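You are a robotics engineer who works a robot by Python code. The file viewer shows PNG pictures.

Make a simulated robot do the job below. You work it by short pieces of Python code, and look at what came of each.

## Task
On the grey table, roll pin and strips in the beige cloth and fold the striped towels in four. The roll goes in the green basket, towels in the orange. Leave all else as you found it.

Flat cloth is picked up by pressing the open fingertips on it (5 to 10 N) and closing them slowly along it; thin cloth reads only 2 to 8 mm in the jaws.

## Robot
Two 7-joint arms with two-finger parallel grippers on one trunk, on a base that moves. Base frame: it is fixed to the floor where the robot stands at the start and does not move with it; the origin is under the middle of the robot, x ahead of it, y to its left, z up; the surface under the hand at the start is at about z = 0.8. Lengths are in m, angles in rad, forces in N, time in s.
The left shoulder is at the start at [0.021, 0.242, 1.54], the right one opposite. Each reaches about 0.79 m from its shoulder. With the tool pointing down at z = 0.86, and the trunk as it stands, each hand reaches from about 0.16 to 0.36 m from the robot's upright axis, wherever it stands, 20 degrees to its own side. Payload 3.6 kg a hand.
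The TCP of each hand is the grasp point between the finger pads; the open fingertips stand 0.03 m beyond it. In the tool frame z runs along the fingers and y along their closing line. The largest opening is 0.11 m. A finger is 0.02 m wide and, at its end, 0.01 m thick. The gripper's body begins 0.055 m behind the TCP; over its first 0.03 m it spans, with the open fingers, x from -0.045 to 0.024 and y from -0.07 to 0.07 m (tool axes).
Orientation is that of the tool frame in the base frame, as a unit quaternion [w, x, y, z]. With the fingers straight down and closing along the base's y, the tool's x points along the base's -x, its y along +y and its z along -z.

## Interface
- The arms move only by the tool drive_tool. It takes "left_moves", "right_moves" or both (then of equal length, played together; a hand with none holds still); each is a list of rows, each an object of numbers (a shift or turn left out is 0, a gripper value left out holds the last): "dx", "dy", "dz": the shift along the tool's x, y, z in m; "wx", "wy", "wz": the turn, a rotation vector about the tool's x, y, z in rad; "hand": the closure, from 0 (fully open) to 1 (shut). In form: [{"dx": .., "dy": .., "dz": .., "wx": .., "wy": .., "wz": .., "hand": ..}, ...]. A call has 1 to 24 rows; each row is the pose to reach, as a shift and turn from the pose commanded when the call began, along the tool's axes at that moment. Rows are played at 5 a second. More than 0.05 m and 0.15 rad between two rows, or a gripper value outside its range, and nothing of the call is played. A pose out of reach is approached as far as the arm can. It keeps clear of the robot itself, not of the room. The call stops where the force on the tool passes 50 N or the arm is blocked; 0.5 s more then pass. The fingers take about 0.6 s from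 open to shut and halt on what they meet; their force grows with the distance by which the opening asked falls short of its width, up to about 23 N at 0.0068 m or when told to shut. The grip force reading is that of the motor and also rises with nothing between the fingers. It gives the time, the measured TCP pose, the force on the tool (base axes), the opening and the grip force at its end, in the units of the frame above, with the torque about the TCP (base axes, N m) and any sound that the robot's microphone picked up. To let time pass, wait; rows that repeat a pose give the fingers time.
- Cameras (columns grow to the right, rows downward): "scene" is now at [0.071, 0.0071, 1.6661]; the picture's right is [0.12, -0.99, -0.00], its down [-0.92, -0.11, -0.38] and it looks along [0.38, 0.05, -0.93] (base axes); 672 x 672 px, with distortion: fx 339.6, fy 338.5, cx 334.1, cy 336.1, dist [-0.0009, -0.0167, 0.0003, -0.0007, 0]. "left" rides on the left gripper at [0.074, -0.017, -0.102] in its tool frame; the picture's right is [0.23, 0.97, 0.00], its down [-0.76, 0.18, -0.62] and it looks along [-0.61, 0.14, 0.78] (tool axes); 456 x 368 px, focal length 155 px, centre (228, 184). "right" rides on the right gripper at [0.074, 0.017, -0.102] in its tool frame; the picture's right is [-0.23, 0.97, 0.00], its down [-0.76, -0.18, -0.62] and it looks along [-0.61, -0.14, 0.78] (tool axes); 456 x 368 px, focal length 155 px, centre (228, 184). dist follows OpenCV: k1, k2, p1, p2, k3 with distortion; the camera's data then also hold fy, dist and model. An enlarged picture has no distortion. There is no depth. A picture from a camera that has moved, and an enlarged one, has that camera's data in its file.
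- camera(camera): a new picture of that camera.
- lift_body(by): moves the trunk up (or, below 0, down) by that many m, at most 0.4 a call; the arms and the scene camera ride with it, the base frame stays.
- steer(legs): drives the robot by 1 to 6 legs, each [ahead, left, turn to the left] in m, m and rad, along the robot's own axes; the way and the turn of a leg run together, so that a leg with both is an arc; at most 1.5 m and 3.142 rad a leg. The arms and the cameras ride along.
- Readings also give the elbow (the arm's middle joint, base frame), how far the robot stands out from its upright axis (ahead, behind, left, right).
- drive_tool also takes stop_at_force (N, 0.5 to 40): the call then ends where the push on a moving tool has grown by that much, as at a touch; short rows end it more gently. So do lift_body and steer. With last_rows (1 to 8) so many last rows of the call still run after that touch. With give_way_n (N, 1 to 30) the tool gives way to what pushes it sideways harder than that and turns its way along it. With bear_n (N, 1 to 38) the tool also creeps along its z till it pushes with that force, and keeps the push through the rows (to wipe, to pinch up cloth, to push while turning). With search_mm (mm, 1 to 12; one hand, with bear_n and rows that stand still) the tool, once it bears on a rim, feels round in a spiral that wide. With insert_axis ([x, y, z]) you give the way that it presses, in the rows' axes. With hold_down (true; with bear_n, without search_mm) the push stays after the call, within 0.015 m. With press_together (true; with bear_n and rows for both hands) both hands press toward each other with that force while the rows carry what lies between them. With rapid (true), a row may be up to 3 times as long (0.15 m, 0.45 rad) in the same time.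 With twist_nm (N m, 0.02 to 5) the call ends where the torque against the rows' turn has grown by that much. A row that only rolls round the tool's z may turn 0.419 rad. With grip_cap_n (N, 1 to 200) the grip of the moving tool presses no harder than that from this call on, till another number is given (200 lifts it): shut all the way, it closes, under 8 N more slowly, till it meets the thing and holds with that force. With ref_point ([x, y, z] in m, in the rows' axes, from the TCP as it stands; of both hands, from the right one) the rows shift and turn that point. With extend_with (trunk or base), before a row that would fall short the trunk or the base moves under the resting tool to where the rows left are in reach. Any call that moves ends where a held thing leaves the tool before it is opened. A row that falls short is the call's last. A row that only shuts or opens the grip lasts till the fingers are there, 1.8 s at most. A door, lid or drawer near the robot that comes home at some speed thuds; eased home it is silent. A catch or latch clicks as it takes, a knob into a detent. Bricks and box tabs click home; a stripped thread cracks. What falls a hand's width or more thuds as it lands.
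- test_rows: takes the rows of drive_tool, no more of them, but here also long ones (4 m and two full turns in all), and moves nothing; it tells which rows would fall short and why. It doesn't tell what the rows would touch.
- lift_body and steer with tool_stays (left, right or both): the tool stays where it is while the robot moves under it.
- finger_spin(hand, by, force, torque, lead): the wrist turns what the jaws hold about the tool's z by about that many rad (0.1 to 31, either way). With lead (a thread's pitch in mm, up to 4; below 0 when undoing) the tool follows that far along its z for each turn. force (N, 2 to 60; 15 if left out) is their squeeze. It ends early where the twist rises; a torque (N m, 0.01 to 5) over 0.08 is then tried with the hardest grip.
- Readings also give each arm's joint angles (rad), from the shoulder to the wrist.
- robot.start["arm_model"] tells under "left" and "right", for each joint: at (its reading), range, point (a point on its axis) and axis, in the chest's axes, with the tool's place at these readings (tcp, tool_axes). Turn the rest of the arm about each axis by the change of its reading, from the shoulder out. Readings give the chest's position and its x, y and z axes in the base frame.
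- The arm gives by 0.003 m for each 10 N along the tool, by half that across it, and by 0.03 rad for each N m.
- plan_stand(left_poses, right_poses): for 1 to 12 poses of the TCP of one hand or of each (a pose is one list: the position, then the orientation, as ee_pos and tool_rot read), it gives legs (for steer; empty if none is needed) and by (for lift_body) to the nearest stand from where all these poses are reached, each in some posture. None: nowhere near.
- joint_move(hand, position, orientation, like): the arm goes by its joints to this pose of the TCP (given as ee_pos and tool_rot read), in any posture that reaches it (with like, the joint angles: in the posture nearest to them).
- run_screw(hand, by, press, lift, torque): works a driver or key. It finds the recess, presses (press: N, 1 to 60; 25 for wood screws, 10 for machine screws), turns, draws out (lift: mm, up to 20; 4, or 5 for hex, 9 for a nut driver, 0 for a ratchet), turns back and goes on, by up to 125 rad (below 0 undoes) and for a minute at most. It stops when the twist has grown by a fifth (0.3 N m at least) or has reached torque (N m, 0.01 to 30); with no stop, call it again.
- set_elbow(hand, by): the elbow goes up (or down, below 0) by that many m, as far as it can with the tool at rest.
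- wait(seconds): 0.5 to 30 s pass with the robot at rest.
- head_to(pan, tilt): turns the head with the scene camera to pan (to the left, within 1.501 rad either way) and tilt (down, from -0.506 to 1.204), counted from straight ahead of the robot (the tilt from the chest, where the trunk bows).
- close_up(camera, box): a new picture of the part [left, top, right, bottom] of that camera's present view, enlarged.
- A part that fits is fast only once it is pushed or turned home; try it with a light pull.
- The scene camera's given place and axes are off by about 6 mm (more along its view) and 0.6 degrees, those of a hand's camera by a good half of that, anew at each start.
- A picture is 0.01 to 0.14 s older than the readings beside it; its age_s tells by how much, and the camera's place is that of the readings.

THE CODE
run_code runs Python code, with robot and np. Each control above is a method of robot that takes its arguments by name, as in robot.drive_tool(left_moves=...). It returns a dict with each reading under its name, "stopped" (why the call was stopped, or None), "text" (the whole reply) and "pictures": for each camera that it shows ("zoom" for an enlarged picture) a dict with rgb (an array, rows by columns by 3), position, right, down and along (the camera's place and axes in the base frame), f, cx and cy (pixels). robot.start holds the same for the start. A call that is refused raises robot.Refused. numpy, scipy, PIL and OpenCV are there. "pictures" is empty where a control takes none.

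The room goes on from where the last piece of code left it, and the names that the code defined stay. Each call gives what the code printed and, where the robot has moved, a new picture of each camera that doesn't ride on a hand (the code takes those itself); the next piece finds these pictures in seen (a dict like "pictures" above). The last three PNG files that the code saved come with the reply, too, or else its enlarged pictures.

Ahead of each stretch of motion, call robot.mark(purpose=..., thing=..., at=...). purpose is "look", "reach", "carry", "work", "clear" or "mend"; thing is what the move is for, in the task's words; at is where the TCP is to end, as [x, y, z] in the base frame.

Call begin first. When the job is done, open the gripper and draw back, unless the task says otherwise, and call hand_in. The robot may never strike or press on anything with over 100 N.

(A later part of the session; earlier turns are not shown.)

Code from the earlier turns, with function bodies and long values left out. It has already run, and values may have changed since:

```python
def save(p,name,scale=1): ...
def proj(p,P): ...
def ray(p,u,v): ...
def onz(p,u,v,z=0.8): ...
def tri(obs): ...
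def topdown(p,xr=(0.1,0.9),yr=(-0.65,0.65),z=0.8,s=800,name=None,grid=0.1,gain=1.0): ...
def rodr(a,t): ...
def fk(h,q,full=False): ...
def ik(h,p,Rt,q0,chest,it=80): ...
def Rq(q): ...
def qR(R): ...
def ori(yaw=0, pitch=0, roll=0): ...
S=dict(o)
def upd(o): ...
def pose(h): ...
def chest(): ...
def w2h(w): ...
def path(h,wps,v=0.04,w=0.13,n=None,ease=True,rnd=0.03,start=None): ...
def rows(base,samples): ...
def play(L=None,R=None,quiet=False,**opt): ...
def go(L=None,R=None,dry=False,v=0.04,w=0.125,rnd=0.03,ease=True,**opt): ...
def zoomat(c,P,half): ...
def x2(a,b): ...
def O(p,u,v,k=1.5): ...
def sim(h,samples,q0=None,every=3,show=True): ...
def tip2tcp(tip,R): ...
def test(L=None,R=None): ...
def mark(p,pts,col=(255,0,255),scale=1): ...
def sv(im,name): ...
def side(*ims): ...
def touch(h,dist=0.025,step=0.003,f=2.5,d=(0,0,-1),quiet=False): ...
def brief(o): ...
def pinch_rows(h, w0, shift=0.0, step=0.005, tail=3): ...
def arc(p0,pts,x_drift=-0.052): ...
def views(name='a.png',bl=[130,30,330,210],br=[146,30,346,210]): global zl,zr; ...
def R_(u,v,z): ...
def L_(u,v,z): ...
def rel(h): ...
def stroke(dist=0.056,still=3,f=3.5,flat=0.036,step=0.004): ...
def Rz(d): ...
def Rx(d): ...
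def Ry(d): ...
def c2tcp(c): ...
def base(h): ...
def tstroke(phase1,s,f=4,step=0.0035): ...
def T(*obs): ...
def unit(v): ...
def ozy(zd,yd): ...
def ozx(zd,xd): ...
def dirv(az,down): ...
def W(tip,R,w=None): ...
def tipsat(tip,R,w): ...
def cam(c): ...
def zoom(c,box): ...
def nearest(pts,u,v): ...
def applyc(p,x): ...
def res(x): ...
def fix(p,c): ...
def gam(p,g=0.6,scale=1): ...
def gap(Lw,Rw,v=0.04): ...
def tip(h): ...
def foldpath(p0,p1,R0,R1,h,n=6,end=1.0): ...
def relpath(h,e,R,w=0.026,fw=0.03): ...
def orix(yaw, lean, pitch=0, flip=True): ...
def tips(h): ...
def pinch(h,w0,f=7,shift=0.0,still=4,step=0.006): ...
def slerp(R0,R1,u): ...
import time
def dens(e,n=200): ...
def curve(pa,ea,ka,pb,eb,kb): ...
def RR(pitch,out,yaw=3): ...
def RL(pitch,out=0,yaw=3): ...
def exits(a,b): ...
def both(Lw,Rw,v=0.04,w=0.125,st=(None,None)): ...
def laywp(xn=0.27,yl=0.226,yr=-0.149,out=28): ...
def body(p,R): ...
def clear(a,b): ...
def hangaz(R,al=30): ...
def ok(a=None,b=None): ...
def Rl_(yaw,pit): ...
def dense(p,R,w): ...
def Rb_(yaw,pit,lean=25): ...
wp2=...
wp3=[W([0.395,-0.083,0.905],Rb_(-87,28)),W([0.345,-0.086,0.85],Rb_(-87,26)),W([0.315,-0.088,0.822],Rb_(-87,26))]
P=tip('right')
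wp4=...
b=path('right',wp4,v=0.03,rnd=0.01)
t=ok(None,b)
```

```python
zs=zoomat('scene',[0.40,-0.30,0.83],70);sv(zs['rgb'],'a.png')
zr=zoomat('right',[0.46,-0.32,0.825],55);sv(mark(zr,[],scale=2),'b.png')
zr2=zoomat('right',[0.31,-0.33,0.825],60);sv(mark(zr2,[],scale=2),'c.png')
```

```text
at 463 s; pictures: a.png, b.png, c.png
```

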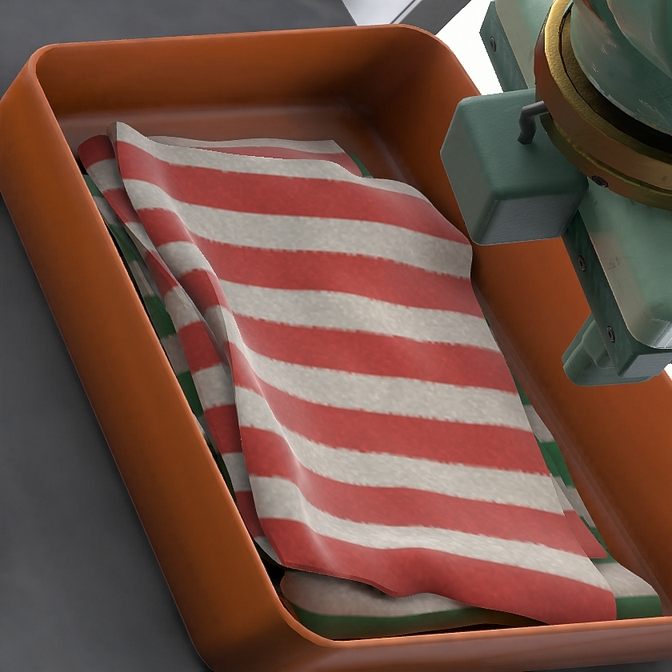

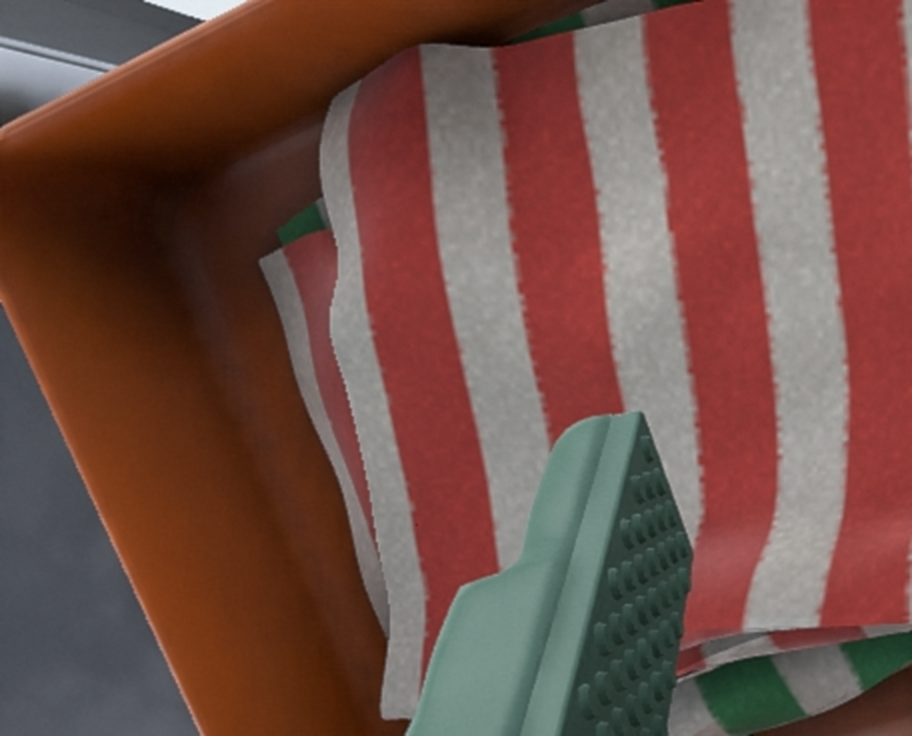

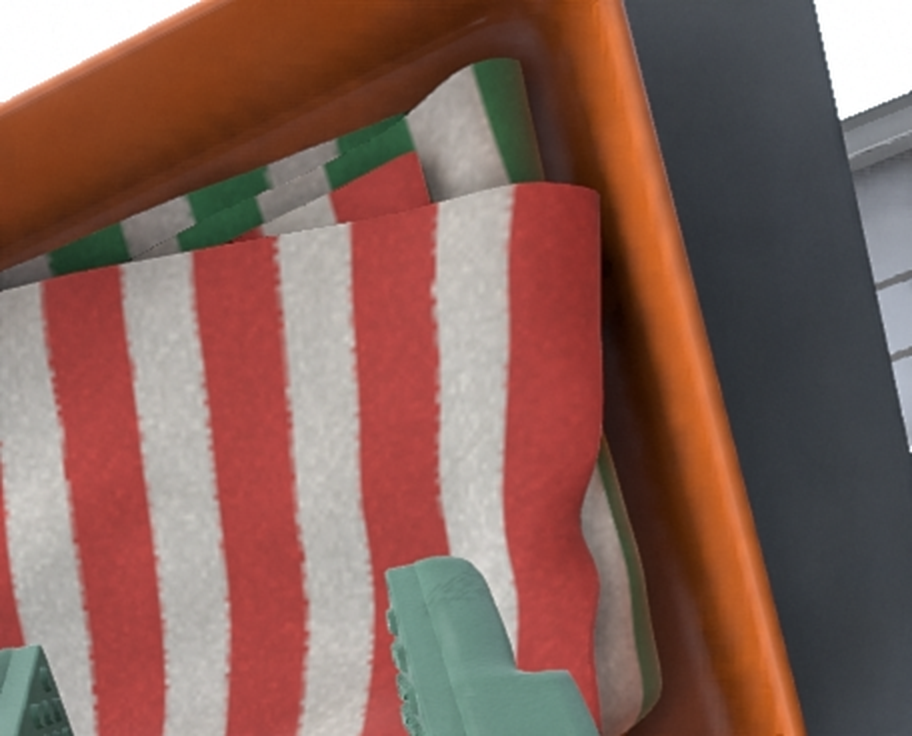

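```python
print('far-left tip');T((zs,117,122,1),(zr,383,717,2))
print('right edge b2');T((zs,468,244,1),(zr,420,44,2))
print('right edge b3');T((zs,471,277,1),(zr,494,47,2))
print('right edge b4');T((zs,484,317,1),(zr,574,32,2))
print('right edge b5');T((zs,500,350,1),(zr,641,16,2))
print('b1 end');T((zs,428,200,1),(zr,360,82,2))
print('lower corner');T((zs,337,141,1),(zr,260,261,2))
print('left b2');T((zs,124,178,1),(zr,497,668,2))
print('left b5');T((zs,178,277,1),(zr,746,626,2))
print('left b6');T((zs,205,311,1),(zr,822,625,2))
print('apex right');T((zs,612,590,1),(zr2,514,185,2))
print('green right');T((zs,657,596,1),(zr2,472,66,2))
print('red under');T((zs,605,557,1),(zr2,415,153,2))
```

```text
far-left tip
[ 0.5032 -0.2464  0.832 ] [0.0014 0.0014]
right edge b2
[ 0.4487 -0.3892  0.8163] [0.001 0.001]
right edge b3
[ 0.4322 -0.383   0.8165] [0.0012 0.0012]
right edge b4
[ 0.4134 -0.3799  0.8165] [0.0011 0.0011]
right edge b5
[ 0.3971 -0.3773  0.8191] [0.001 0.001]
b1 end
[ 0.4735 -0.3896  0.8067] [0.0037 0.0037]
lower corner
[ 0.5073 -0.3592  0.8105] [0.0006 0.0006]
left b2
[ 0.4803 -0.249   0.8175] [0.0008 0.0008]
left b5
[ 0.4156 -0.2451  0.8331] [0.0071 0.0071]
left b6
[ 0.3949 -0.2432  0.8444] [0.0066 0.0066]
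apex right
[ 0.2928 -0.3571  0.8376] [0.0009 0.0009]
green right
[ 0.2948 -0.3843  0.8249] [0.0009 0.0009]
red under
[ 0.3094 -0.373   0.824 ] [0.001 0.001]
at 463 s; pictures: none, as the robot has not moved
```

```python
Rg=Rb_(-88,20,12)
robot.mark(purpose="mend",thing="red striped towel",at=[0.485,-0.245,0.848])
b=path('right',[W([0.45,-0.26,0.92],Rg,0.04),W([0.482,-0.248,0.872],Rg,0.04)],v=0.03);t=ok(None,b);print(t,len(b));q,e=sim('right',b,every=3)
if 'every row' in t:
    o=play(R=b)
    zr3=zoomat('right',[0.495,-0.25,0.83],60);sv(mark(zr3,[[0.5032,-0.2464,0.832]],scale=2),'a.png')
    zs3=zoomat('scene',[0.49,-0.25,0.83],40);sv(zs3['rgb'],'b.png')
```

```text
every row is in reach 7
r 0 [ 0.365 -0.269  0.976] el [ 0.15 -0.39  1.24] q [ 1.33  1.42 -1.65  2.18  1.52 -1.84  0.02] err 0.0000
r 3 [ 0.432 -0.255  0.947] el [ 0.16 -0.38  1.23] q [ 1.26  1.36 -1.62  2.01  1.25 -1.36 -0.25] err 0.0000
r 6 [ 0.472 -0.242  0.9  ] el [ 0.2  -0.36  1.2 ] q [ 1.2   1.19 -1.65  1.8   1.17 -1.23 -0.28] err 0.0000
t=464.9 stop=None
 l p=[0.4259, 0.2975, 1.0266] F=[0.1, 0.0, 0.5] w=0.0591 gf=0.1 q=[1.61, 0.61, -1.78, 2.14, 1.44, -1.7, 0.59] el=[0.28, 0.57, 1.25]
 r p=[0.4723, -0.241, 0.8993] F=[-0.7, -0.4, 0.3] w=0.0397 gf=0.0 q=[1.23, 1.19, -1.68, 1.8, 1.17, -1.23, -0.26] el=[0.2, -0.36, 1.21]
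 !! stops so far: 1
at 465 s; pictures: scene, a.png, b.png
```

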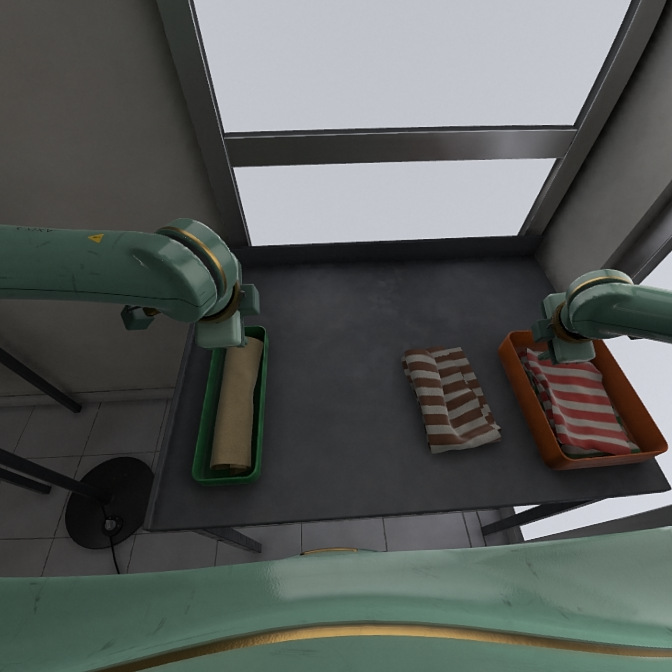

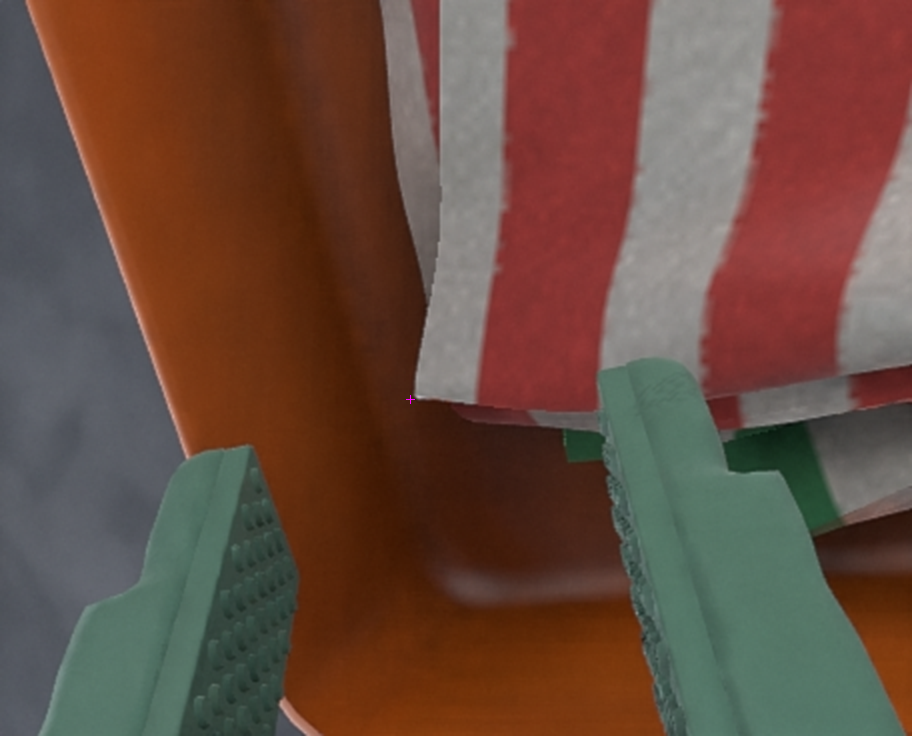

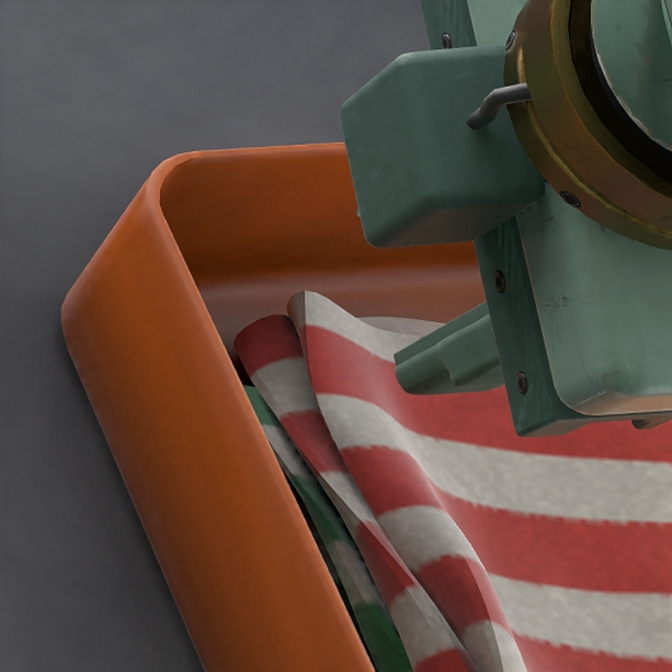

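```python
print('tip');T((zs3,304,291,1),(zr3,415,398,2),(zr,383,717,2));T((zr3,415,398,2),(zr,383,717,2))
print('b1');T((zs3,304,325,1),(zr3,478,402,2))
print('b2');T((zs3,316,394,1),(zr3,600,412,2))
print('b3');T((zs3,340,447,1),(zr3,703,400,2))
print('b4');T((zs3,375,516,1),(zr3,838,373,2))
print('lower tip');T((zs3,240,335,1),(zr3,462,418,2))
print('lower b1');T((zs3,250,372,1),(zr3,528,424,2))
print('lower b3');T((zs3,315,473,1),(zr3,745,428,2))
print('lower b4');T((zs3,352,528,1),(zr3,855,410,2))
print('green tip');T((zs3,246,385,1),(zr3,567,462,2))
# stripe border 1 profile
def prof(pa,ea,ka,pb,eb,kb):
    return curve(pa,ea,ka,pb,eb,kb)
```

```text
tip
[ 0.503  -0.2462  0.8318] [0.001  0.0007 0.0017]
[ 0.4976 -0.2485  0.8422] [0.0006 0.0006]
b1
[ 0.4929 -0.244   0.8294] [0.0003 0.0003]
b2
[ 0.4731 -0.2406  0.829 ] [0.0003 0.0003]
b3
[ 0.4574 -0.2412  0.8296] [0.0007 0.0007]
b4
[ 0.4384 -0.2433  0.8296] [0.001 0.001]
lower tip
[ 0.5016 -0.2375  0.8137] [0.001 0.001]
lower b1
[ 0.4894 -0.2358  0.8148] [0.0007 0.0007]
lower b3
[ 0.4523 -0.2352  0.8259] [0.0008 0.0008]
lower b4
[ 0.4362 -0.2375  0.8283] [0.0007 0.0007]
green tip
[ 0.482  -0.2302  0.82  ] [0.0004 0.0004]
at 465 s; pictures: none, as the robot has not moved
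```

```python
Rg=ori(2,14,-4)
b=path('right',[W([0.486,-0.2485,0.862],Rg,0.038),W([0.488,-0.249,0.845],Rg,0.038)],v=0.02,w=0.14);t=ok(None,b);print(t,len(b));q,e=sim('right',b,every=3)
print('lowest body z',min(body(p,R)[:,2].min() for p,R,_ in b))
if 'every row' in t:
    o=play(R=b)
    zr4=zoomat('right',[0.49,-0.25,0.83],60);sv(mark(zr4,tipsat([0.488,-0.249,0.8215],Rg,0.038),scale=2),'a.png')
    zs4=zoomat('scene',[0.49,-0.25,0.83],40);sv(zs4['rgb'],'b.png')
```

```text
every row is in reach 14
r 0 [ 0.473 -0.241  0.899] el [ 0.2  -0.36  1.21] q [ 1.23  1.19 -1.68  1.79  1.18 -1.23 -0.2 ] err 0.0001
r 3 [ 0.474 -0.243  0.897] el [ 0.2  -0.35  1.2 ] q [ 1.22  1.17 -1.64  1.75  1.26 -1.24  0.12] err 0.0002
r 6 [ 0.476 -0.244  0.895] el [ 0.2  -0.35  1.2 ] q [ 1.2   1.17 -1.61  1.71  1.33 -1.23  0.44] err 0.0002
r 9 [ 0.478 -0.245  0.893] el [ 0.2  -0.35  1.2 ] q [ 1.18  1.17 -1.58  1.67  1.39 -1.2   0.76] err 0.0002
r 12 [ 0.48  -0.247  0.882] el [ 0.2  -0.35  1.2 ] q [ 1.16  1.16 -1.57  1.63  1.41 -1.14  0.98] err 0.0000
r 13 [ 0.481 -0.247  0.874] el [ 0.21 -0.35  1.19] q [ 1.14  1.15 -1.57  1.61  1.4  -1.12  0.97] err 0.0001
lowest body z 0.8402845837857363
t=468.0 stop=None
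 l p=[0.4259, 0.2975, 1.0266] F=[0.1, 0.1, 0.6] w=0.0591 gf=0.2 q=[1.61, 0.61, -1.78, 2.13, 1.44, -1.7, 0.59] el=[0.28, 0.57, 1.25]
 r p=[0.4805, -0.2471, 0.8739] F=[-0.9, -0.2, 0.4] w=0.0397 gf=0.1 q=[1.14, 1.15, -1.57, 1.61, 1.39, -1.12, 0.97] el=[0.21, -0.35, 1.19]
 !! stops so far: 1
at 468 s; pictures: scene, a.png, b.png
```

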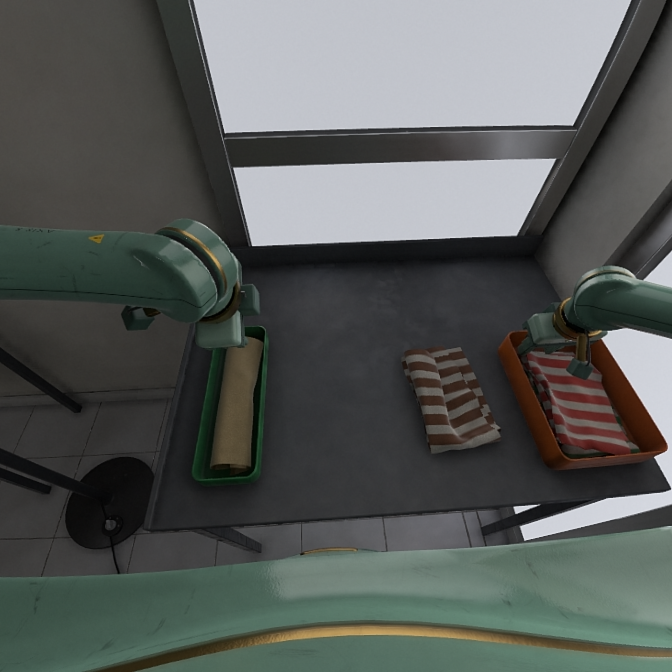

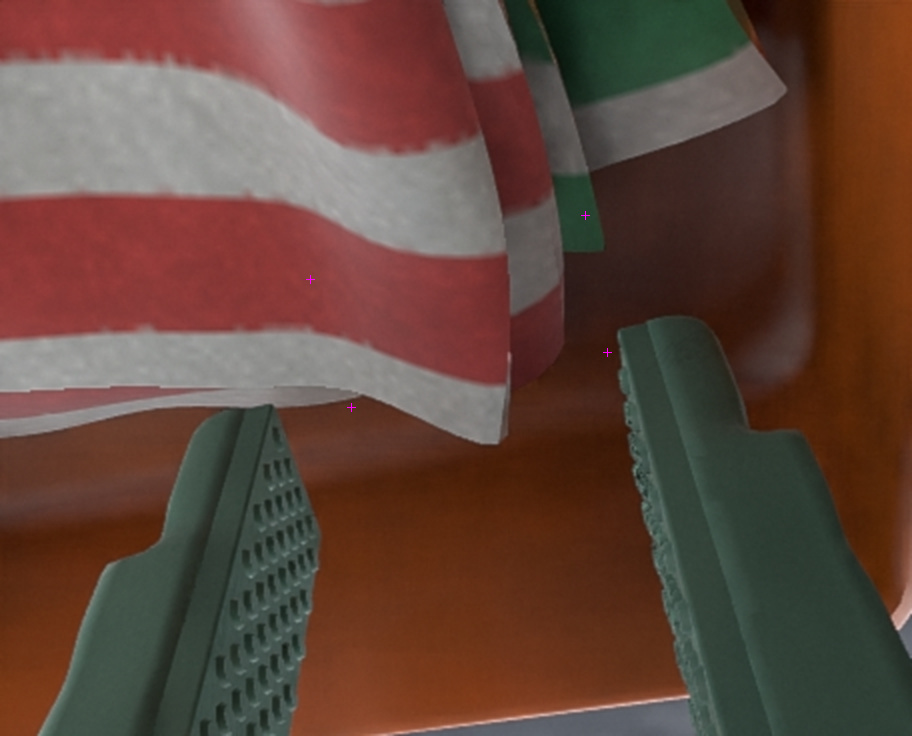

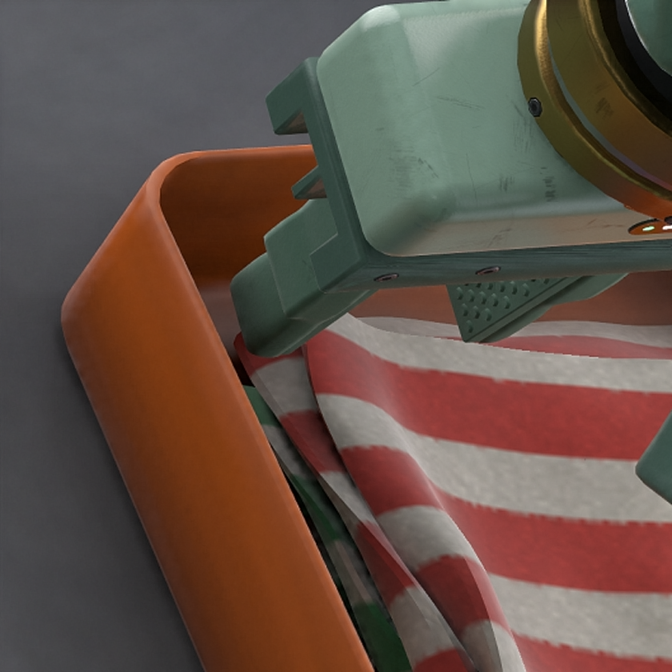

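```python
print('tip');T((zr4,498,443,2),(zr3,415,398,2))
print('b1');T((zr4,507,384,2),(zr3,478,402,2))
print('b2');T((zr4,505,256,2),(zr3,600,412,2))
print('lower b1');T((zr4,560,285,2),(zr3,528,424,2))
print('lower b3');T((zr4,522,70,2),(zr3,745,428,2))
print('green tip');T((zr4,604,248,2),(zr3,567,462,2))
print('b1 profile');curve(zr4,[(450,376),(400,357),(340,335),(280,329),(200,330)],2,zr3,[(478,402),(488,330),(497,270),(504,150),(510,0)],2)
```

```text
tip
[ 0.502  -0.2463  0.8327] [0.0003 0.0003]
b1
[ 0.4925 -0.2439  0.8309] [0.0008 0.0008]
b2
[ 0.4728 -0.2408  0.8305] [0.0005 0.0005]
lower b1
[ 0.4905 -0.2353  0.8145] [0.0002 0.0002]
lower b3
[ 0.4518 -0.2355  0.8268] [0.0005 0.0005]
green tip
[ 0.4838 -0.2286  0.8166] [0.0003 0.0003]
b1 profile
Traceback (most recent call last):
  File "code220", line 7, in <module>
    print('b1 profile');curve(zr4,[(450,376),(400,357),(340,335),(280,329),(200,330)],2,zr3,[(478,402),(488,330),(497,270),(504,150),(510,0)],2)
                        ~~~~~^^^^^^^^^^^^^^^^^^^^^^^^^^^^^^^^^^^^^^^^^^^^^^^^^^^^^^^^^^^^^^^^^^^^^^^^^^^^^^^^^^^^^^^^^^^^^^^^^^^^^^^^^^^^^^^^^^^
  File "code125", line 10, in curve
    d=dens(eb);out=[]
  File "code125", line 8, in dens
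    t=np.r_[0,np.cumsum(np.linalg.norm(np.diff(e,axis=0),axis=1))];u=np.linspace(0,t[-1],n);return np.c_[np.interp(u,t,e[:,0]),np.interp(u,t,e[:,1])]
                                                                                                                       ~^^^^^
TypeError: list indices must be integers or slices, not tuple
at 468 s; pictures: none, as the robot has not moved
```

```python
curve(zr4,[(450,376),(400,357),(340,335),(280,329),(200,330)],2,zr3,np.array([(478,402),(488,330),(497,270),(504,150),(510,0)]),2)
```

```text
[ 0.489 -0.251  0.832] 0.0001 19
[ 0.488 -0.258  0.828] 0.0 45
[ 0.488 -0.266  0.822] 0.0 78
[ 0.486 -0.275  0.821] 0.0 108
[ 0.483 -0.286  0.823] 0.0 147
at 468 s; pictures: none, as the robot has not moved
```

```python
sm=path('right',[W([0.491,-0.2495,0.8215],Rg,0.038)],v=0.008)
for u in np.linspace(0,1,8)[1:]:
    sm.append(W([0.491,-0.2495-0.006*u,0.8215-0.001*u],Rg,0.038*(1-u)))
sm+=[sm[-1]]*2
o=play(R=sm,grip_cap_n=20)
zr5=zoomat('right',[0.49,-0.25,0.83],60);sv(mark(zr5,[],scale=2),'a.png')
zs5=zoomat('scene',[0.49,-0.25,0.83],40);sv(zs5['rgb'],'b.png')
```

```text
t=472.5 stop=None
 l p=[0.4258, 0.2976, 1.0266] F=[0.1, 0.1, 0.7] w=0.0591 gf=0.0 q=[1.61, 0.61, -1.78, 2.13, 1.44, -1.7, 0.59] el=[0.28, 0.57, 1.25]
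 r p=[0.484, -0.2534, 0.8497] F=[-0.8, 0.0, 0.7] w=0.0024 gf=22.6 q=[1.09, 1.11, -1.57, 1.52, 1.38, -1.05, 0.92] el=[0.21, -0.34, 1.18]
 !! stops so far: 1
at 473 s; pictures: scene, a.png, b.png
```

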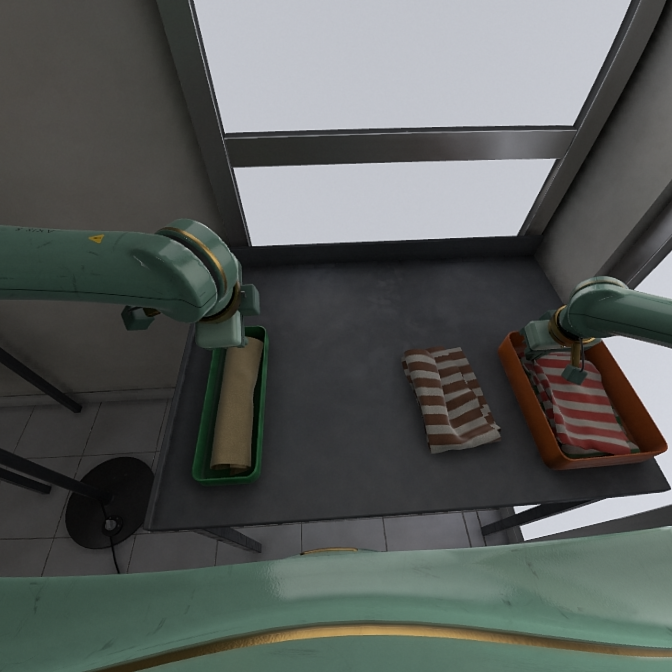

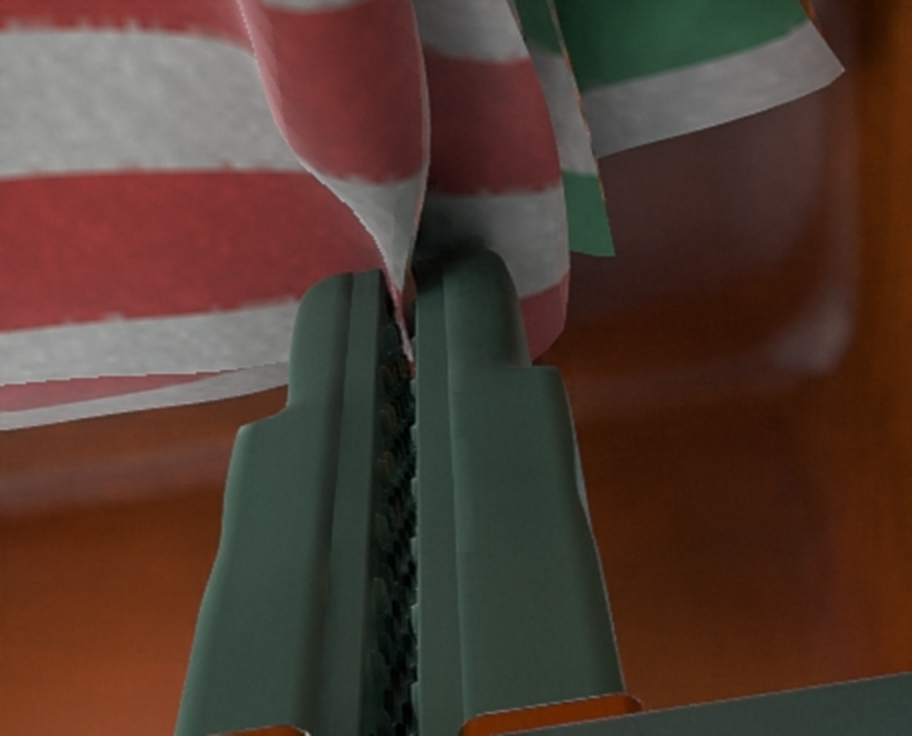

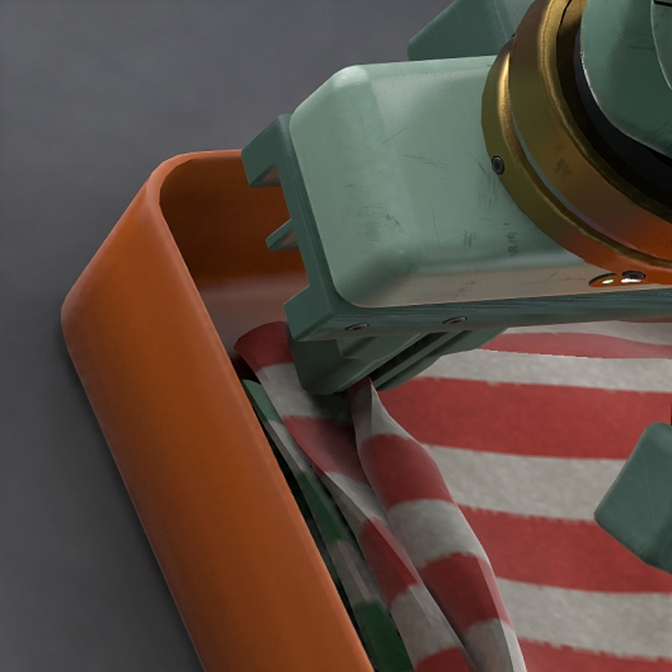

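```python
def RC(az,dn): return ozx(dirv(az,dn),[0,0,-1])
wp=[W([0.485,-0.257,0.90],ori(2,22,-4)),W([0.49,-0.255,1.08],RC(-2,45)),W([0.54,-0.23,1.27],RC(5,22)),W([0.60,-0.10,1.34],RC(20,12)),W([0.60,0.02,1.34],RC(35,10))]
b=path('right',wp,v=0.04);t=ok(None,b);print(t,len(b));q,e=sim('right',b,every=3)
print(S['right_joint angles']);print([ (j['range']) for j in robot.start['arm_model']['right']['joints']] if 'joints' in robot.start['arm_model']['right'] else robot.start['arm_model']['right'].keys())
```

```text
every row is in reach 21
r 0 [ 0.481 -0.254  0.869] el [ 0.2  -0.35  1.19] q [ 1.11  1.16 -1.56  1.6   1.35 -1.06  0.96] err 0.0000
r 3 [ 0.473 -0.255  0.97 ] el [ 0.15 -0.38  1.23] q [ 1.2   1.39 -1.49  1.93  1.24 -1.09  1.11] err 0.0000
r 6 [ 0.47  -0.254  1.081] el [ 0.1  -0.4   1.27] q [ 1.3   1.59 -1.38  2.16  1.18 -1.06  1.2 ] err 0.0000
r 9 [ 0.49  -0.244  1.189] el [ 0.09 -0.4   1.28] q [ 1.42  1.63 -1.25  2.21  1.22 -1.02  1.14] err 0.0000
r 12 [ 0.519 -0.218  1.287] el [ 0.11 -0.4   1.28] q [ 1.53  1.54 -1.14  2.15  1.25 -0.99  1.06] err 0.0000
r 15 [ 0.563 -0.129  1.336] el [ 0.19 -0.37  1.27] q [ 1.58  1.27 -1.1   2.04  1.21 -0.94  1.  ] err 0.0000
r 18 [ 0.575 -0.033  1.346] el [ 0.25 -0.34  1.27] q [ 1.59  1.06 -1.11  1.98  1.2  -0.85  0.91] err 0.0000
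r 20 [0.576 0.003 1.345] el [ 0.26 -0.32  1.27] q [ 1.59  0.99 -1.12  1.95  1.2  -0.81  0.87] err 0.0002
[1.094, 1.108, -1.571, 1.517, 1.377, -1.054, 0.918]
dict_keys(['at', 'range', 'point', 'axis', 'slides', 'tcp', 'tool_axes'])
at 473 s; pictures: scene
```

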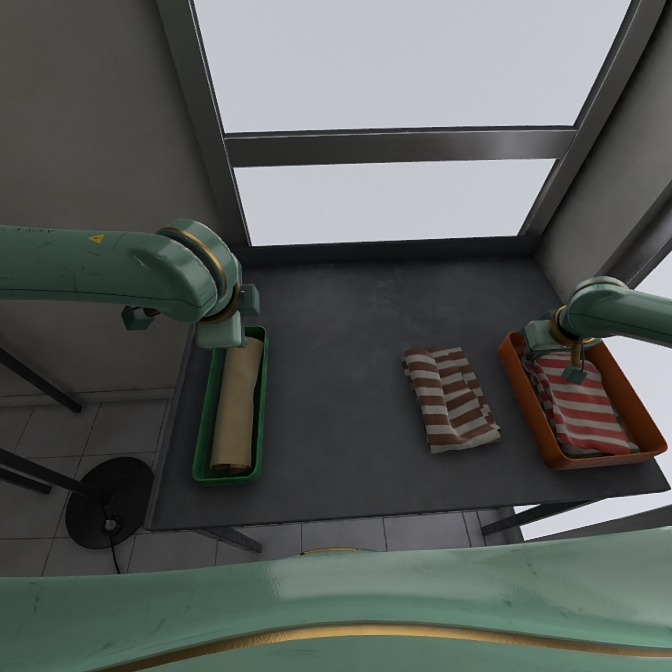

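```python
wp=[W([0.49,-0.255,0.90],ori(2,20,-4)),W([0.505,-0.235,1.08],RC(-8,48)),W([0.56,-0.20,1.28],RC(-3,24)),W([0.60,-0.09,1.34],RC(18,12)),W([0.60,0.03,1.34],RC(35,10))]
b=path('right',wp,v=0.04);t=ok(None,b);print(t,len(b));q,e=sim('right',b,show=False);print(e[:,1].min())
if 'every row' in t:
    robot.mark(purpose="mend",thing="red striped towel",at=[float(v) for v in b[-1][0]])
    o=play(R=b)
    time.sleep(1.5)
    s=cam('scene');r=cam('right');l=cam('left')
    sv(side(r['rgb'],l['rgb']),'a.png')
    zs=zoomat('scene',[0.60,0.03,1.08],160);sv(zs['rgb'],'b.png')
```

```text
every row is in reach 20
-0.3910448260620022
t=477.0 stop=None
 l p=[0.426, 0.2975, 1.0265] F=[0.3, 0.2, 0.2] w=0.0591 gf=0.0 q=[1.61, 0.61, -1.78, 2.14, 1.44, -1.7, 0.59] el=[0.28, 0.57, 1.25]
 r p=[0.5753, 0.0144, 1.3452] F=[-2.3, -2.5, 0.3] w=0.0024 gf=23.0 q=[1.62, 0.96, -1.15, 1.96, 1.17, -0.83, 0.93] el=[0.27, -0.32, 1.27]
 !! stops so far: 1
at 479 s; pictures: scene, a.png, b.png
```

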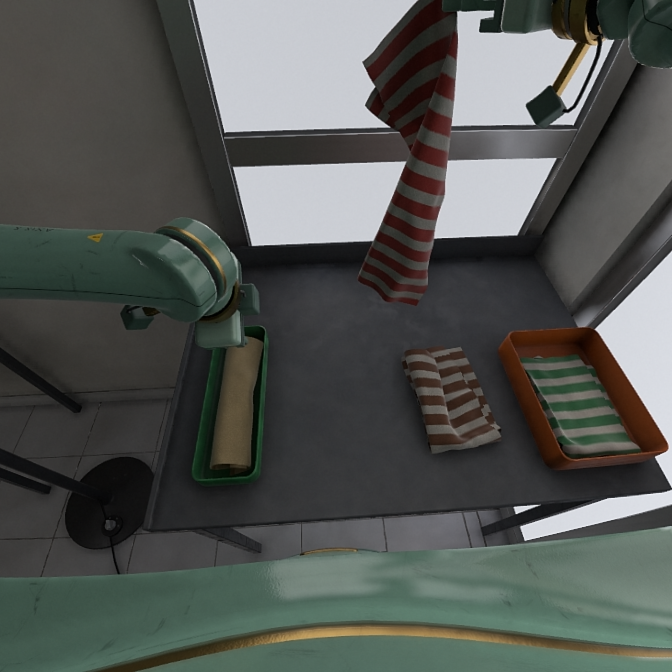

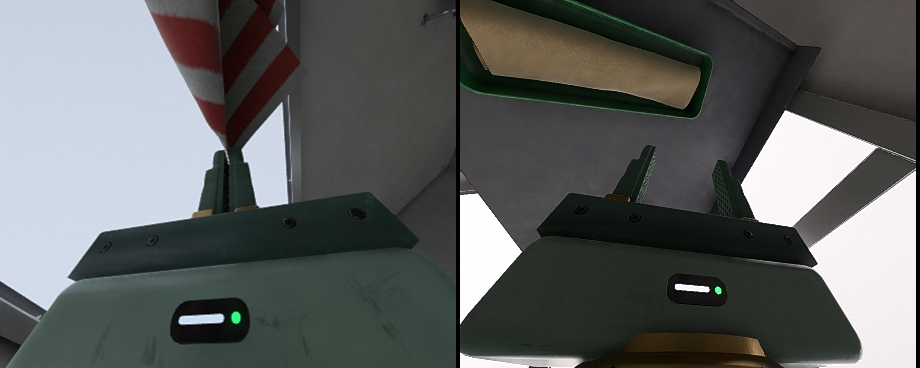

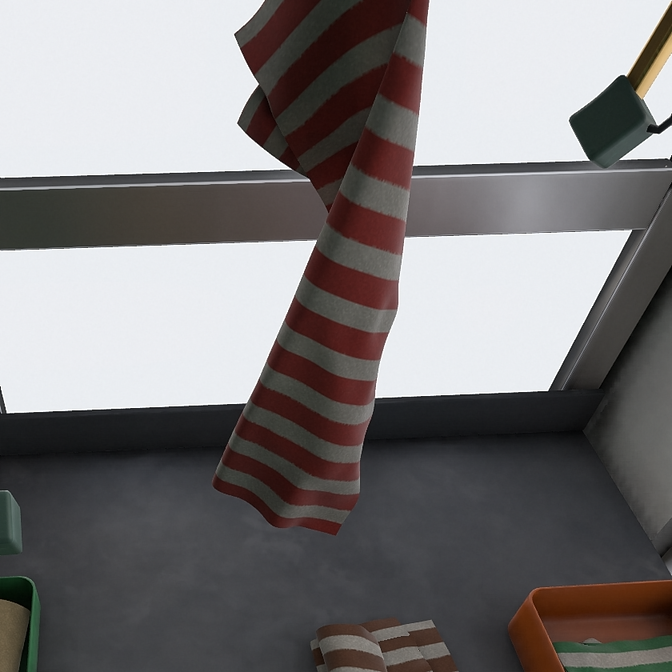

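```python
zs=zoom('scene',[335,0,485,150]);sv(zs['rgb'],'a.png')
zr=zoom('right',[140,0,340,161]);sv(mark(zr,[],scale=2),'b.png')
print(zs['rgb'].shape,zr['rgb'].shape,zs['position'])
```

```text
(672, 672, 3) (368, 456, 3) [0.1127 0.1547 1.4096]
at 483 s; pictures: a.png, b.png
```

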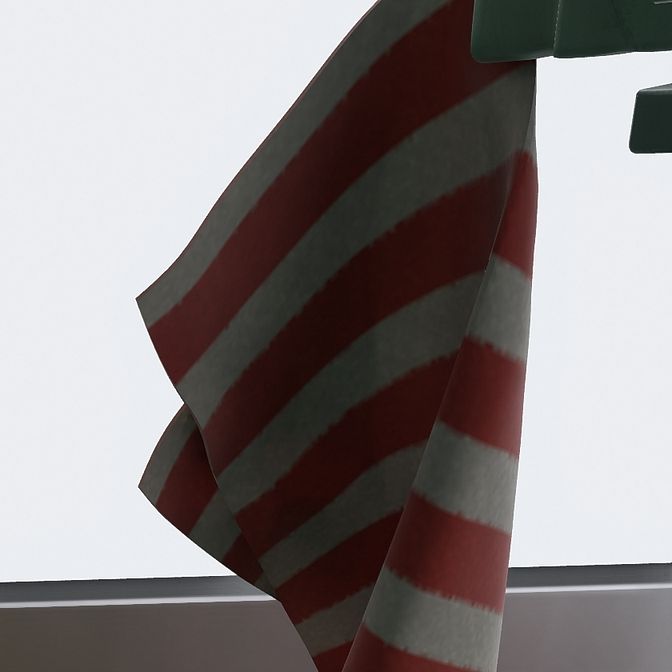

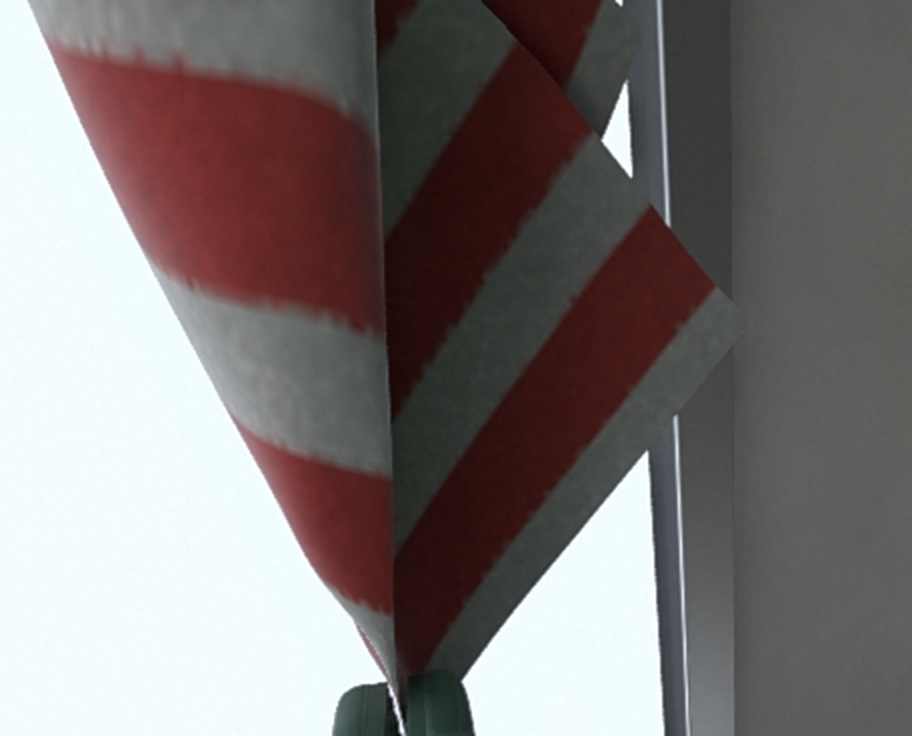

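```python
print('C1');C1=T((zs,136,299,1),(zr,748,327,2))
print('b1');B1=T((zs,146,329,1),(zr,715,287,2))
print('b2');B2=T((zs,175,388,1),(zr,651,205,2))
print('b3');B3=T((zs,198,430,1),(zr,592,133,2))
print('b4');B4=T((zs,217,487,1),(zr,516,41,2))
print('C2');C2=T((zs,138,487,1),(zr,641,32,2))
print('C2 b1');T((zs,155,505,1),(zr,605,0,2))
print('short edge');curve(zs,[(170,268),(220,200),(280,115)],1,zr,np.array([(748,327),(675,415),(650,450),(560,560),(462,680)]),2)
print(tip('right'))
```

```text
C1
[0.5824 0.1217 1.2838] [0.0015 0.0015]
b1
[0.5875 0.1182 1.2756] [0.0012 0.0012]
b2
[0.5942 0.1084 1.2598] [0.0008 0.0008]
b3
[0.6002 0.1    1.2471] [0.0002 0.0002]
b4
[0.6086 0.0916 1.2301] [0.0008 0.0008]
C2
[0.6013 0.1163 1.2322] [0.0006 0.0006]
C2 b1
[0.6042 0.1105 1.2265] [0.0007 0.0007]
short edge
[0.582 0.114 1.289] 0.0 15
[0.59  0.101 1.301] 0.0 62
[0.599 0.087 1.315] 0.0001 113
[0.5996 0.0312 1.3399]
at 483 s; pictures: none, as the robot has not moved
```

```python
ld=unit(B4-C1);sd=unit(np.array([0.599,0.087,1.315])-C1);n=unit(np.cross(ld,sd));print(ld,sd,n,ld@sd)
G=C1+0.023*sd+0.010*ld;print(G)
Rc=ozx(dirv(-58,-24),[0,0,1]);print(Rc[:,1])
pre=G-0.065*Rc[:,2]
a=path('left',[W([0.50,0.24,1.13],slerp(pose('left')[1],Rc,0.55),0.045),W(pre,Rc,0.035)],v=0.04,w=0.14)
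t=ok(a,None);print(t,len(a));q,e=sim('left',a,every=3)
pr=pose('right');print(clear(a,[(pr[0],pr[1],None)]*len(a)))
print(robot.start['arm_model']['left']['range'])
```

```text
[ 0.3915 -0.4498 -0.8028] [ 0.3351 -0.7009  0.6297] [-0.8473 -0.5164 -0.1238] -0.059044338629553585
[0.594  0.1011 1.2903]
[-0.848  -0.5299  0.    ]
every row is in reach 21
l 0 [0.428 0.295 1.032] el [0.28 0.57 1.25] q [ 1.62  0.6  -1.79  2.16  1.4  -1.72  0.6 ] err 0.0000
l 3 [0.44  0.282 1.059] el [0.29 0.55 1.25] q [ 1.64  0.55 -1.85  2.24  1.15 -1.85  0.6 ] err 0.0000
l 6 [0.453 0.267 1.089] el [0.3  0.55 1.26] q [ 1.66  0.53 -1.95  2.29  0.81 -1.91  0.5 ] err 0.0000
l 9 [0.466 0.253 1.12 ] el [0.3  0.54 1.27] q [ 1.73  0.51 -2.11  2.27  0.42 -1.84  0.38] err 0.0000
l 12 [0.487 0.231 1.157] el [0.3  0.53 1.31] q [ 1.86  0.46 -2.28  2.17  0.05 -1.69  0.31] err 0.0000
l 15 [0.515 0.206 1.199] el [0.3  0.51 1.34] q [ 1.99  0.37 -2.42  1.99 -0.3  -1.55  0.34] err 0.0000
l 18 [0.539 0.183 1.238] el [0.31 0.48 1.37] q [ 2.07  0.27 -2.52  1.76 -0.62 -1.47  0.45] err 0.0000
l 20 [0.548 0.175 1.252] el [0.31 0.47 1.37] q [ 2.09  0.23 -2.54  1.65 -0.72 -1.47  0.51] err 0.0000
[0.266 0.258 0.252 0.248 0.247 0.248 0.247 0.244 0.242 0.241 0.24  0.233
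 0.221 0.203 0.185 0.168 0.152 0.137 0.126 0.117 0.112]
[[-1.15192, 2.96706], [-0.40143, 2.56563], [-2.56563, 2.56563], [0.03491, 2.51327], [-2.86234, 2.86234], [-2.86234, 2.86234], [-3.00197, 3.00197]]
at 483 s; pictures: scene
```

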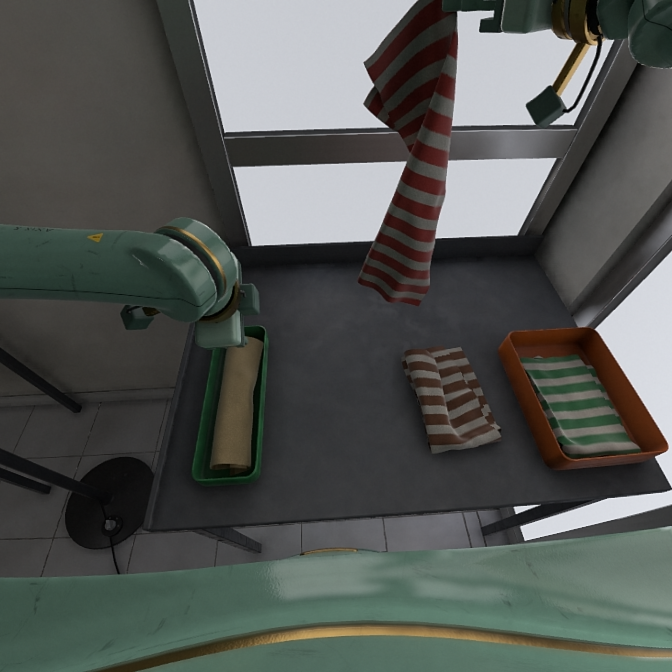

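```python
robot.mark(purpose="mend",thing="red striped towel",at=[float(v) for v in tip2tcp(G,Rc)])
o=play(L=a)
zl=zoomat('left',C1,70);sv(mark(zl,[C1,B2,B4,C2]+tipsat(G,Rc,0.035),scale=2),'a.png')
zs2=zoom('scene',[300,0,480,180]);sv(mark(zs2,[C1]+tips('left')),'b.png')
zr2=zoom('right',[190,0,390,161]);sv(mark(zr2,[C1]+tips('left'),scale=2),'c.png')
```

```text
t=487.9 stop=None
 l p=[0.5478, 0.1743, 1.2517] F=[0.2, -0.2, 0.4] w=0.0359 gf=0.1 q=[1.89, 0.43, -2.2, 1.65, -1.04, -1.13, 0.28] el=[0.3, 0.52, 1.32]
 r p=[0.5753, 0.0141, 1.3452] F=[-2.2, -2.4, 0.3] w=0.0024 gf=23.4 q=[1.62, 0.96, -1.15, 1.96, 1.16, -0.83, 0.93] el=[0.27, -0.32, 1.27]
 !! stops so far: 1
at 488 s; pictures: scene, a.png, b.png, c.png
```

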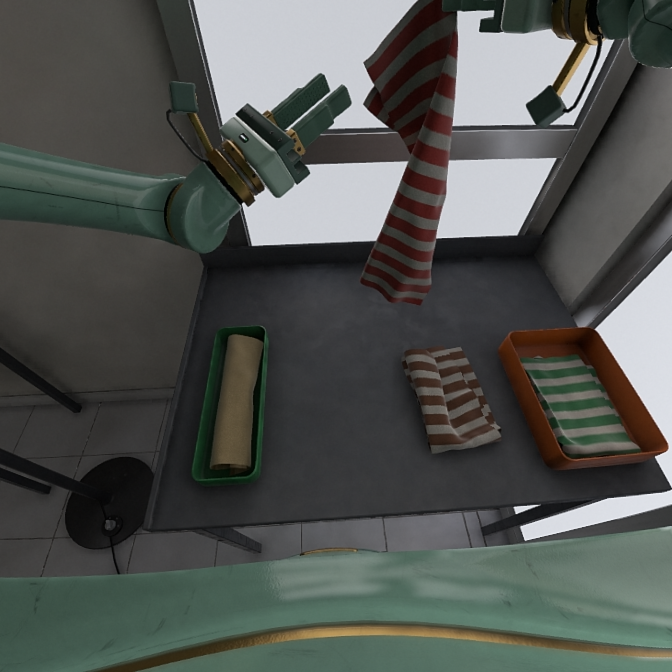

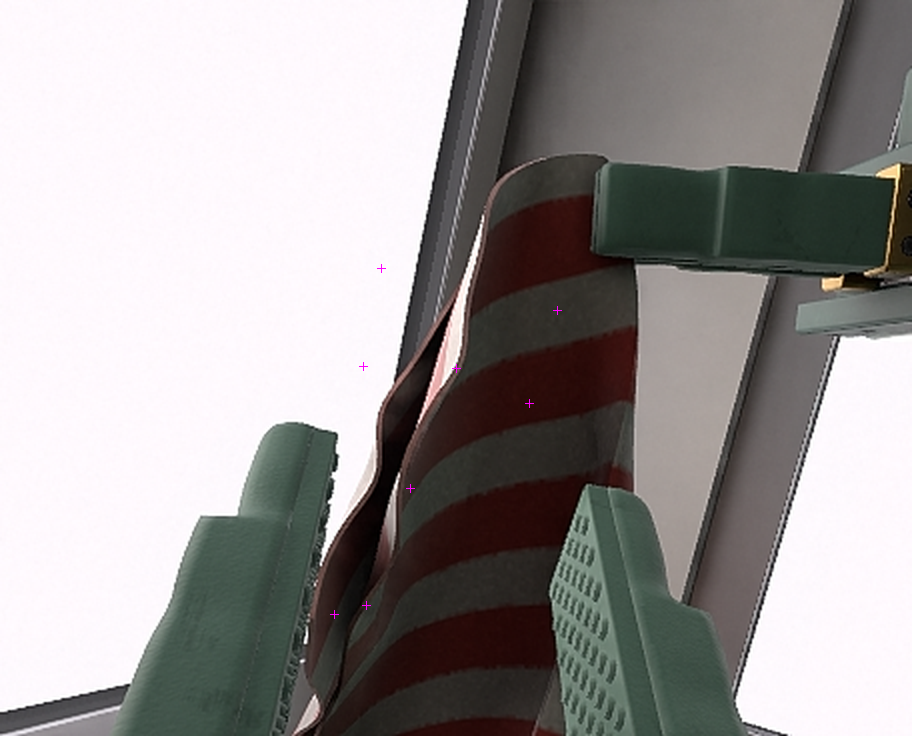

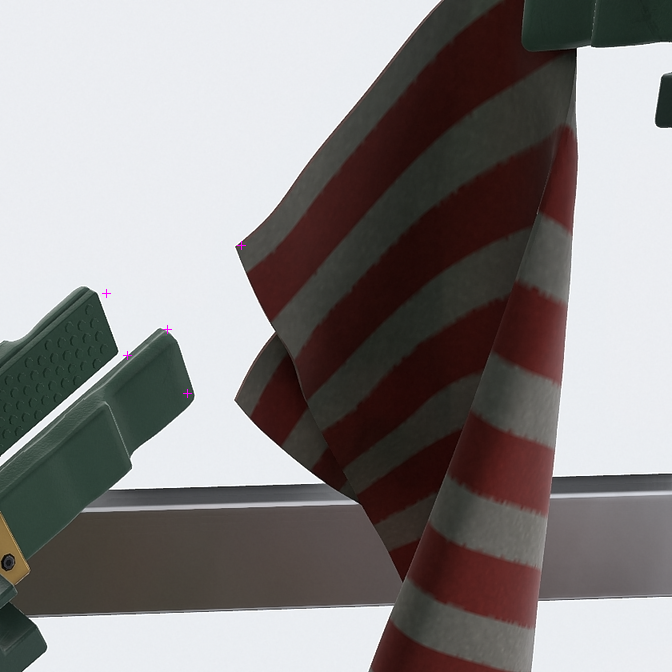

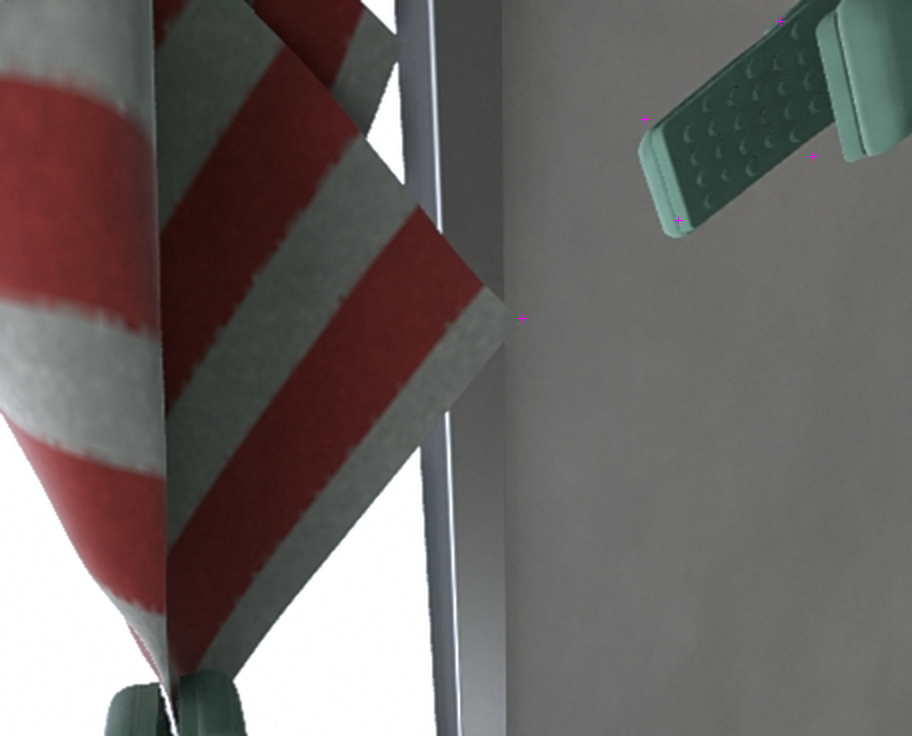

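```python
G2=G+0.001*Rc[:,2]+np.array([0,0,0.001])
o=go(L=[W(G2,Rc,0.032)],v=0.018)
zs2=zoom('scene',[335,10,455,130]);sv(mark(zs2,[C1]+tips('left')),'b.png')
zr2=zoom('right',[190,0,390,161]);sv(mark(zr2,[C1]+tips('left'),scale=2),'c.png')
```

```text
t=489.5 stop=None
 l p=[0.5808, 0.1233, 1.2794] F=[0.2, -0.1, 0.5] w=0.0329 gf=0.1 q=[1.89, 0.27, -2.14, 1.46, -1.02, -1.02, 0.3] el=[0.32, 0.47, 1.32]
 r p=[0.5753, 0.0144, 1.3452] F=[-2.2, -2.4, 0.3] w=0.0024 gf=23.5 q=[1.62, 0.96, -1.15, 1.96, 1.16, -0.83, 0.93] el=[0.27, -0.32, 1.27]
 !! stops so far: 1
at 489 s; pictures: scene, b.png, c.png
```

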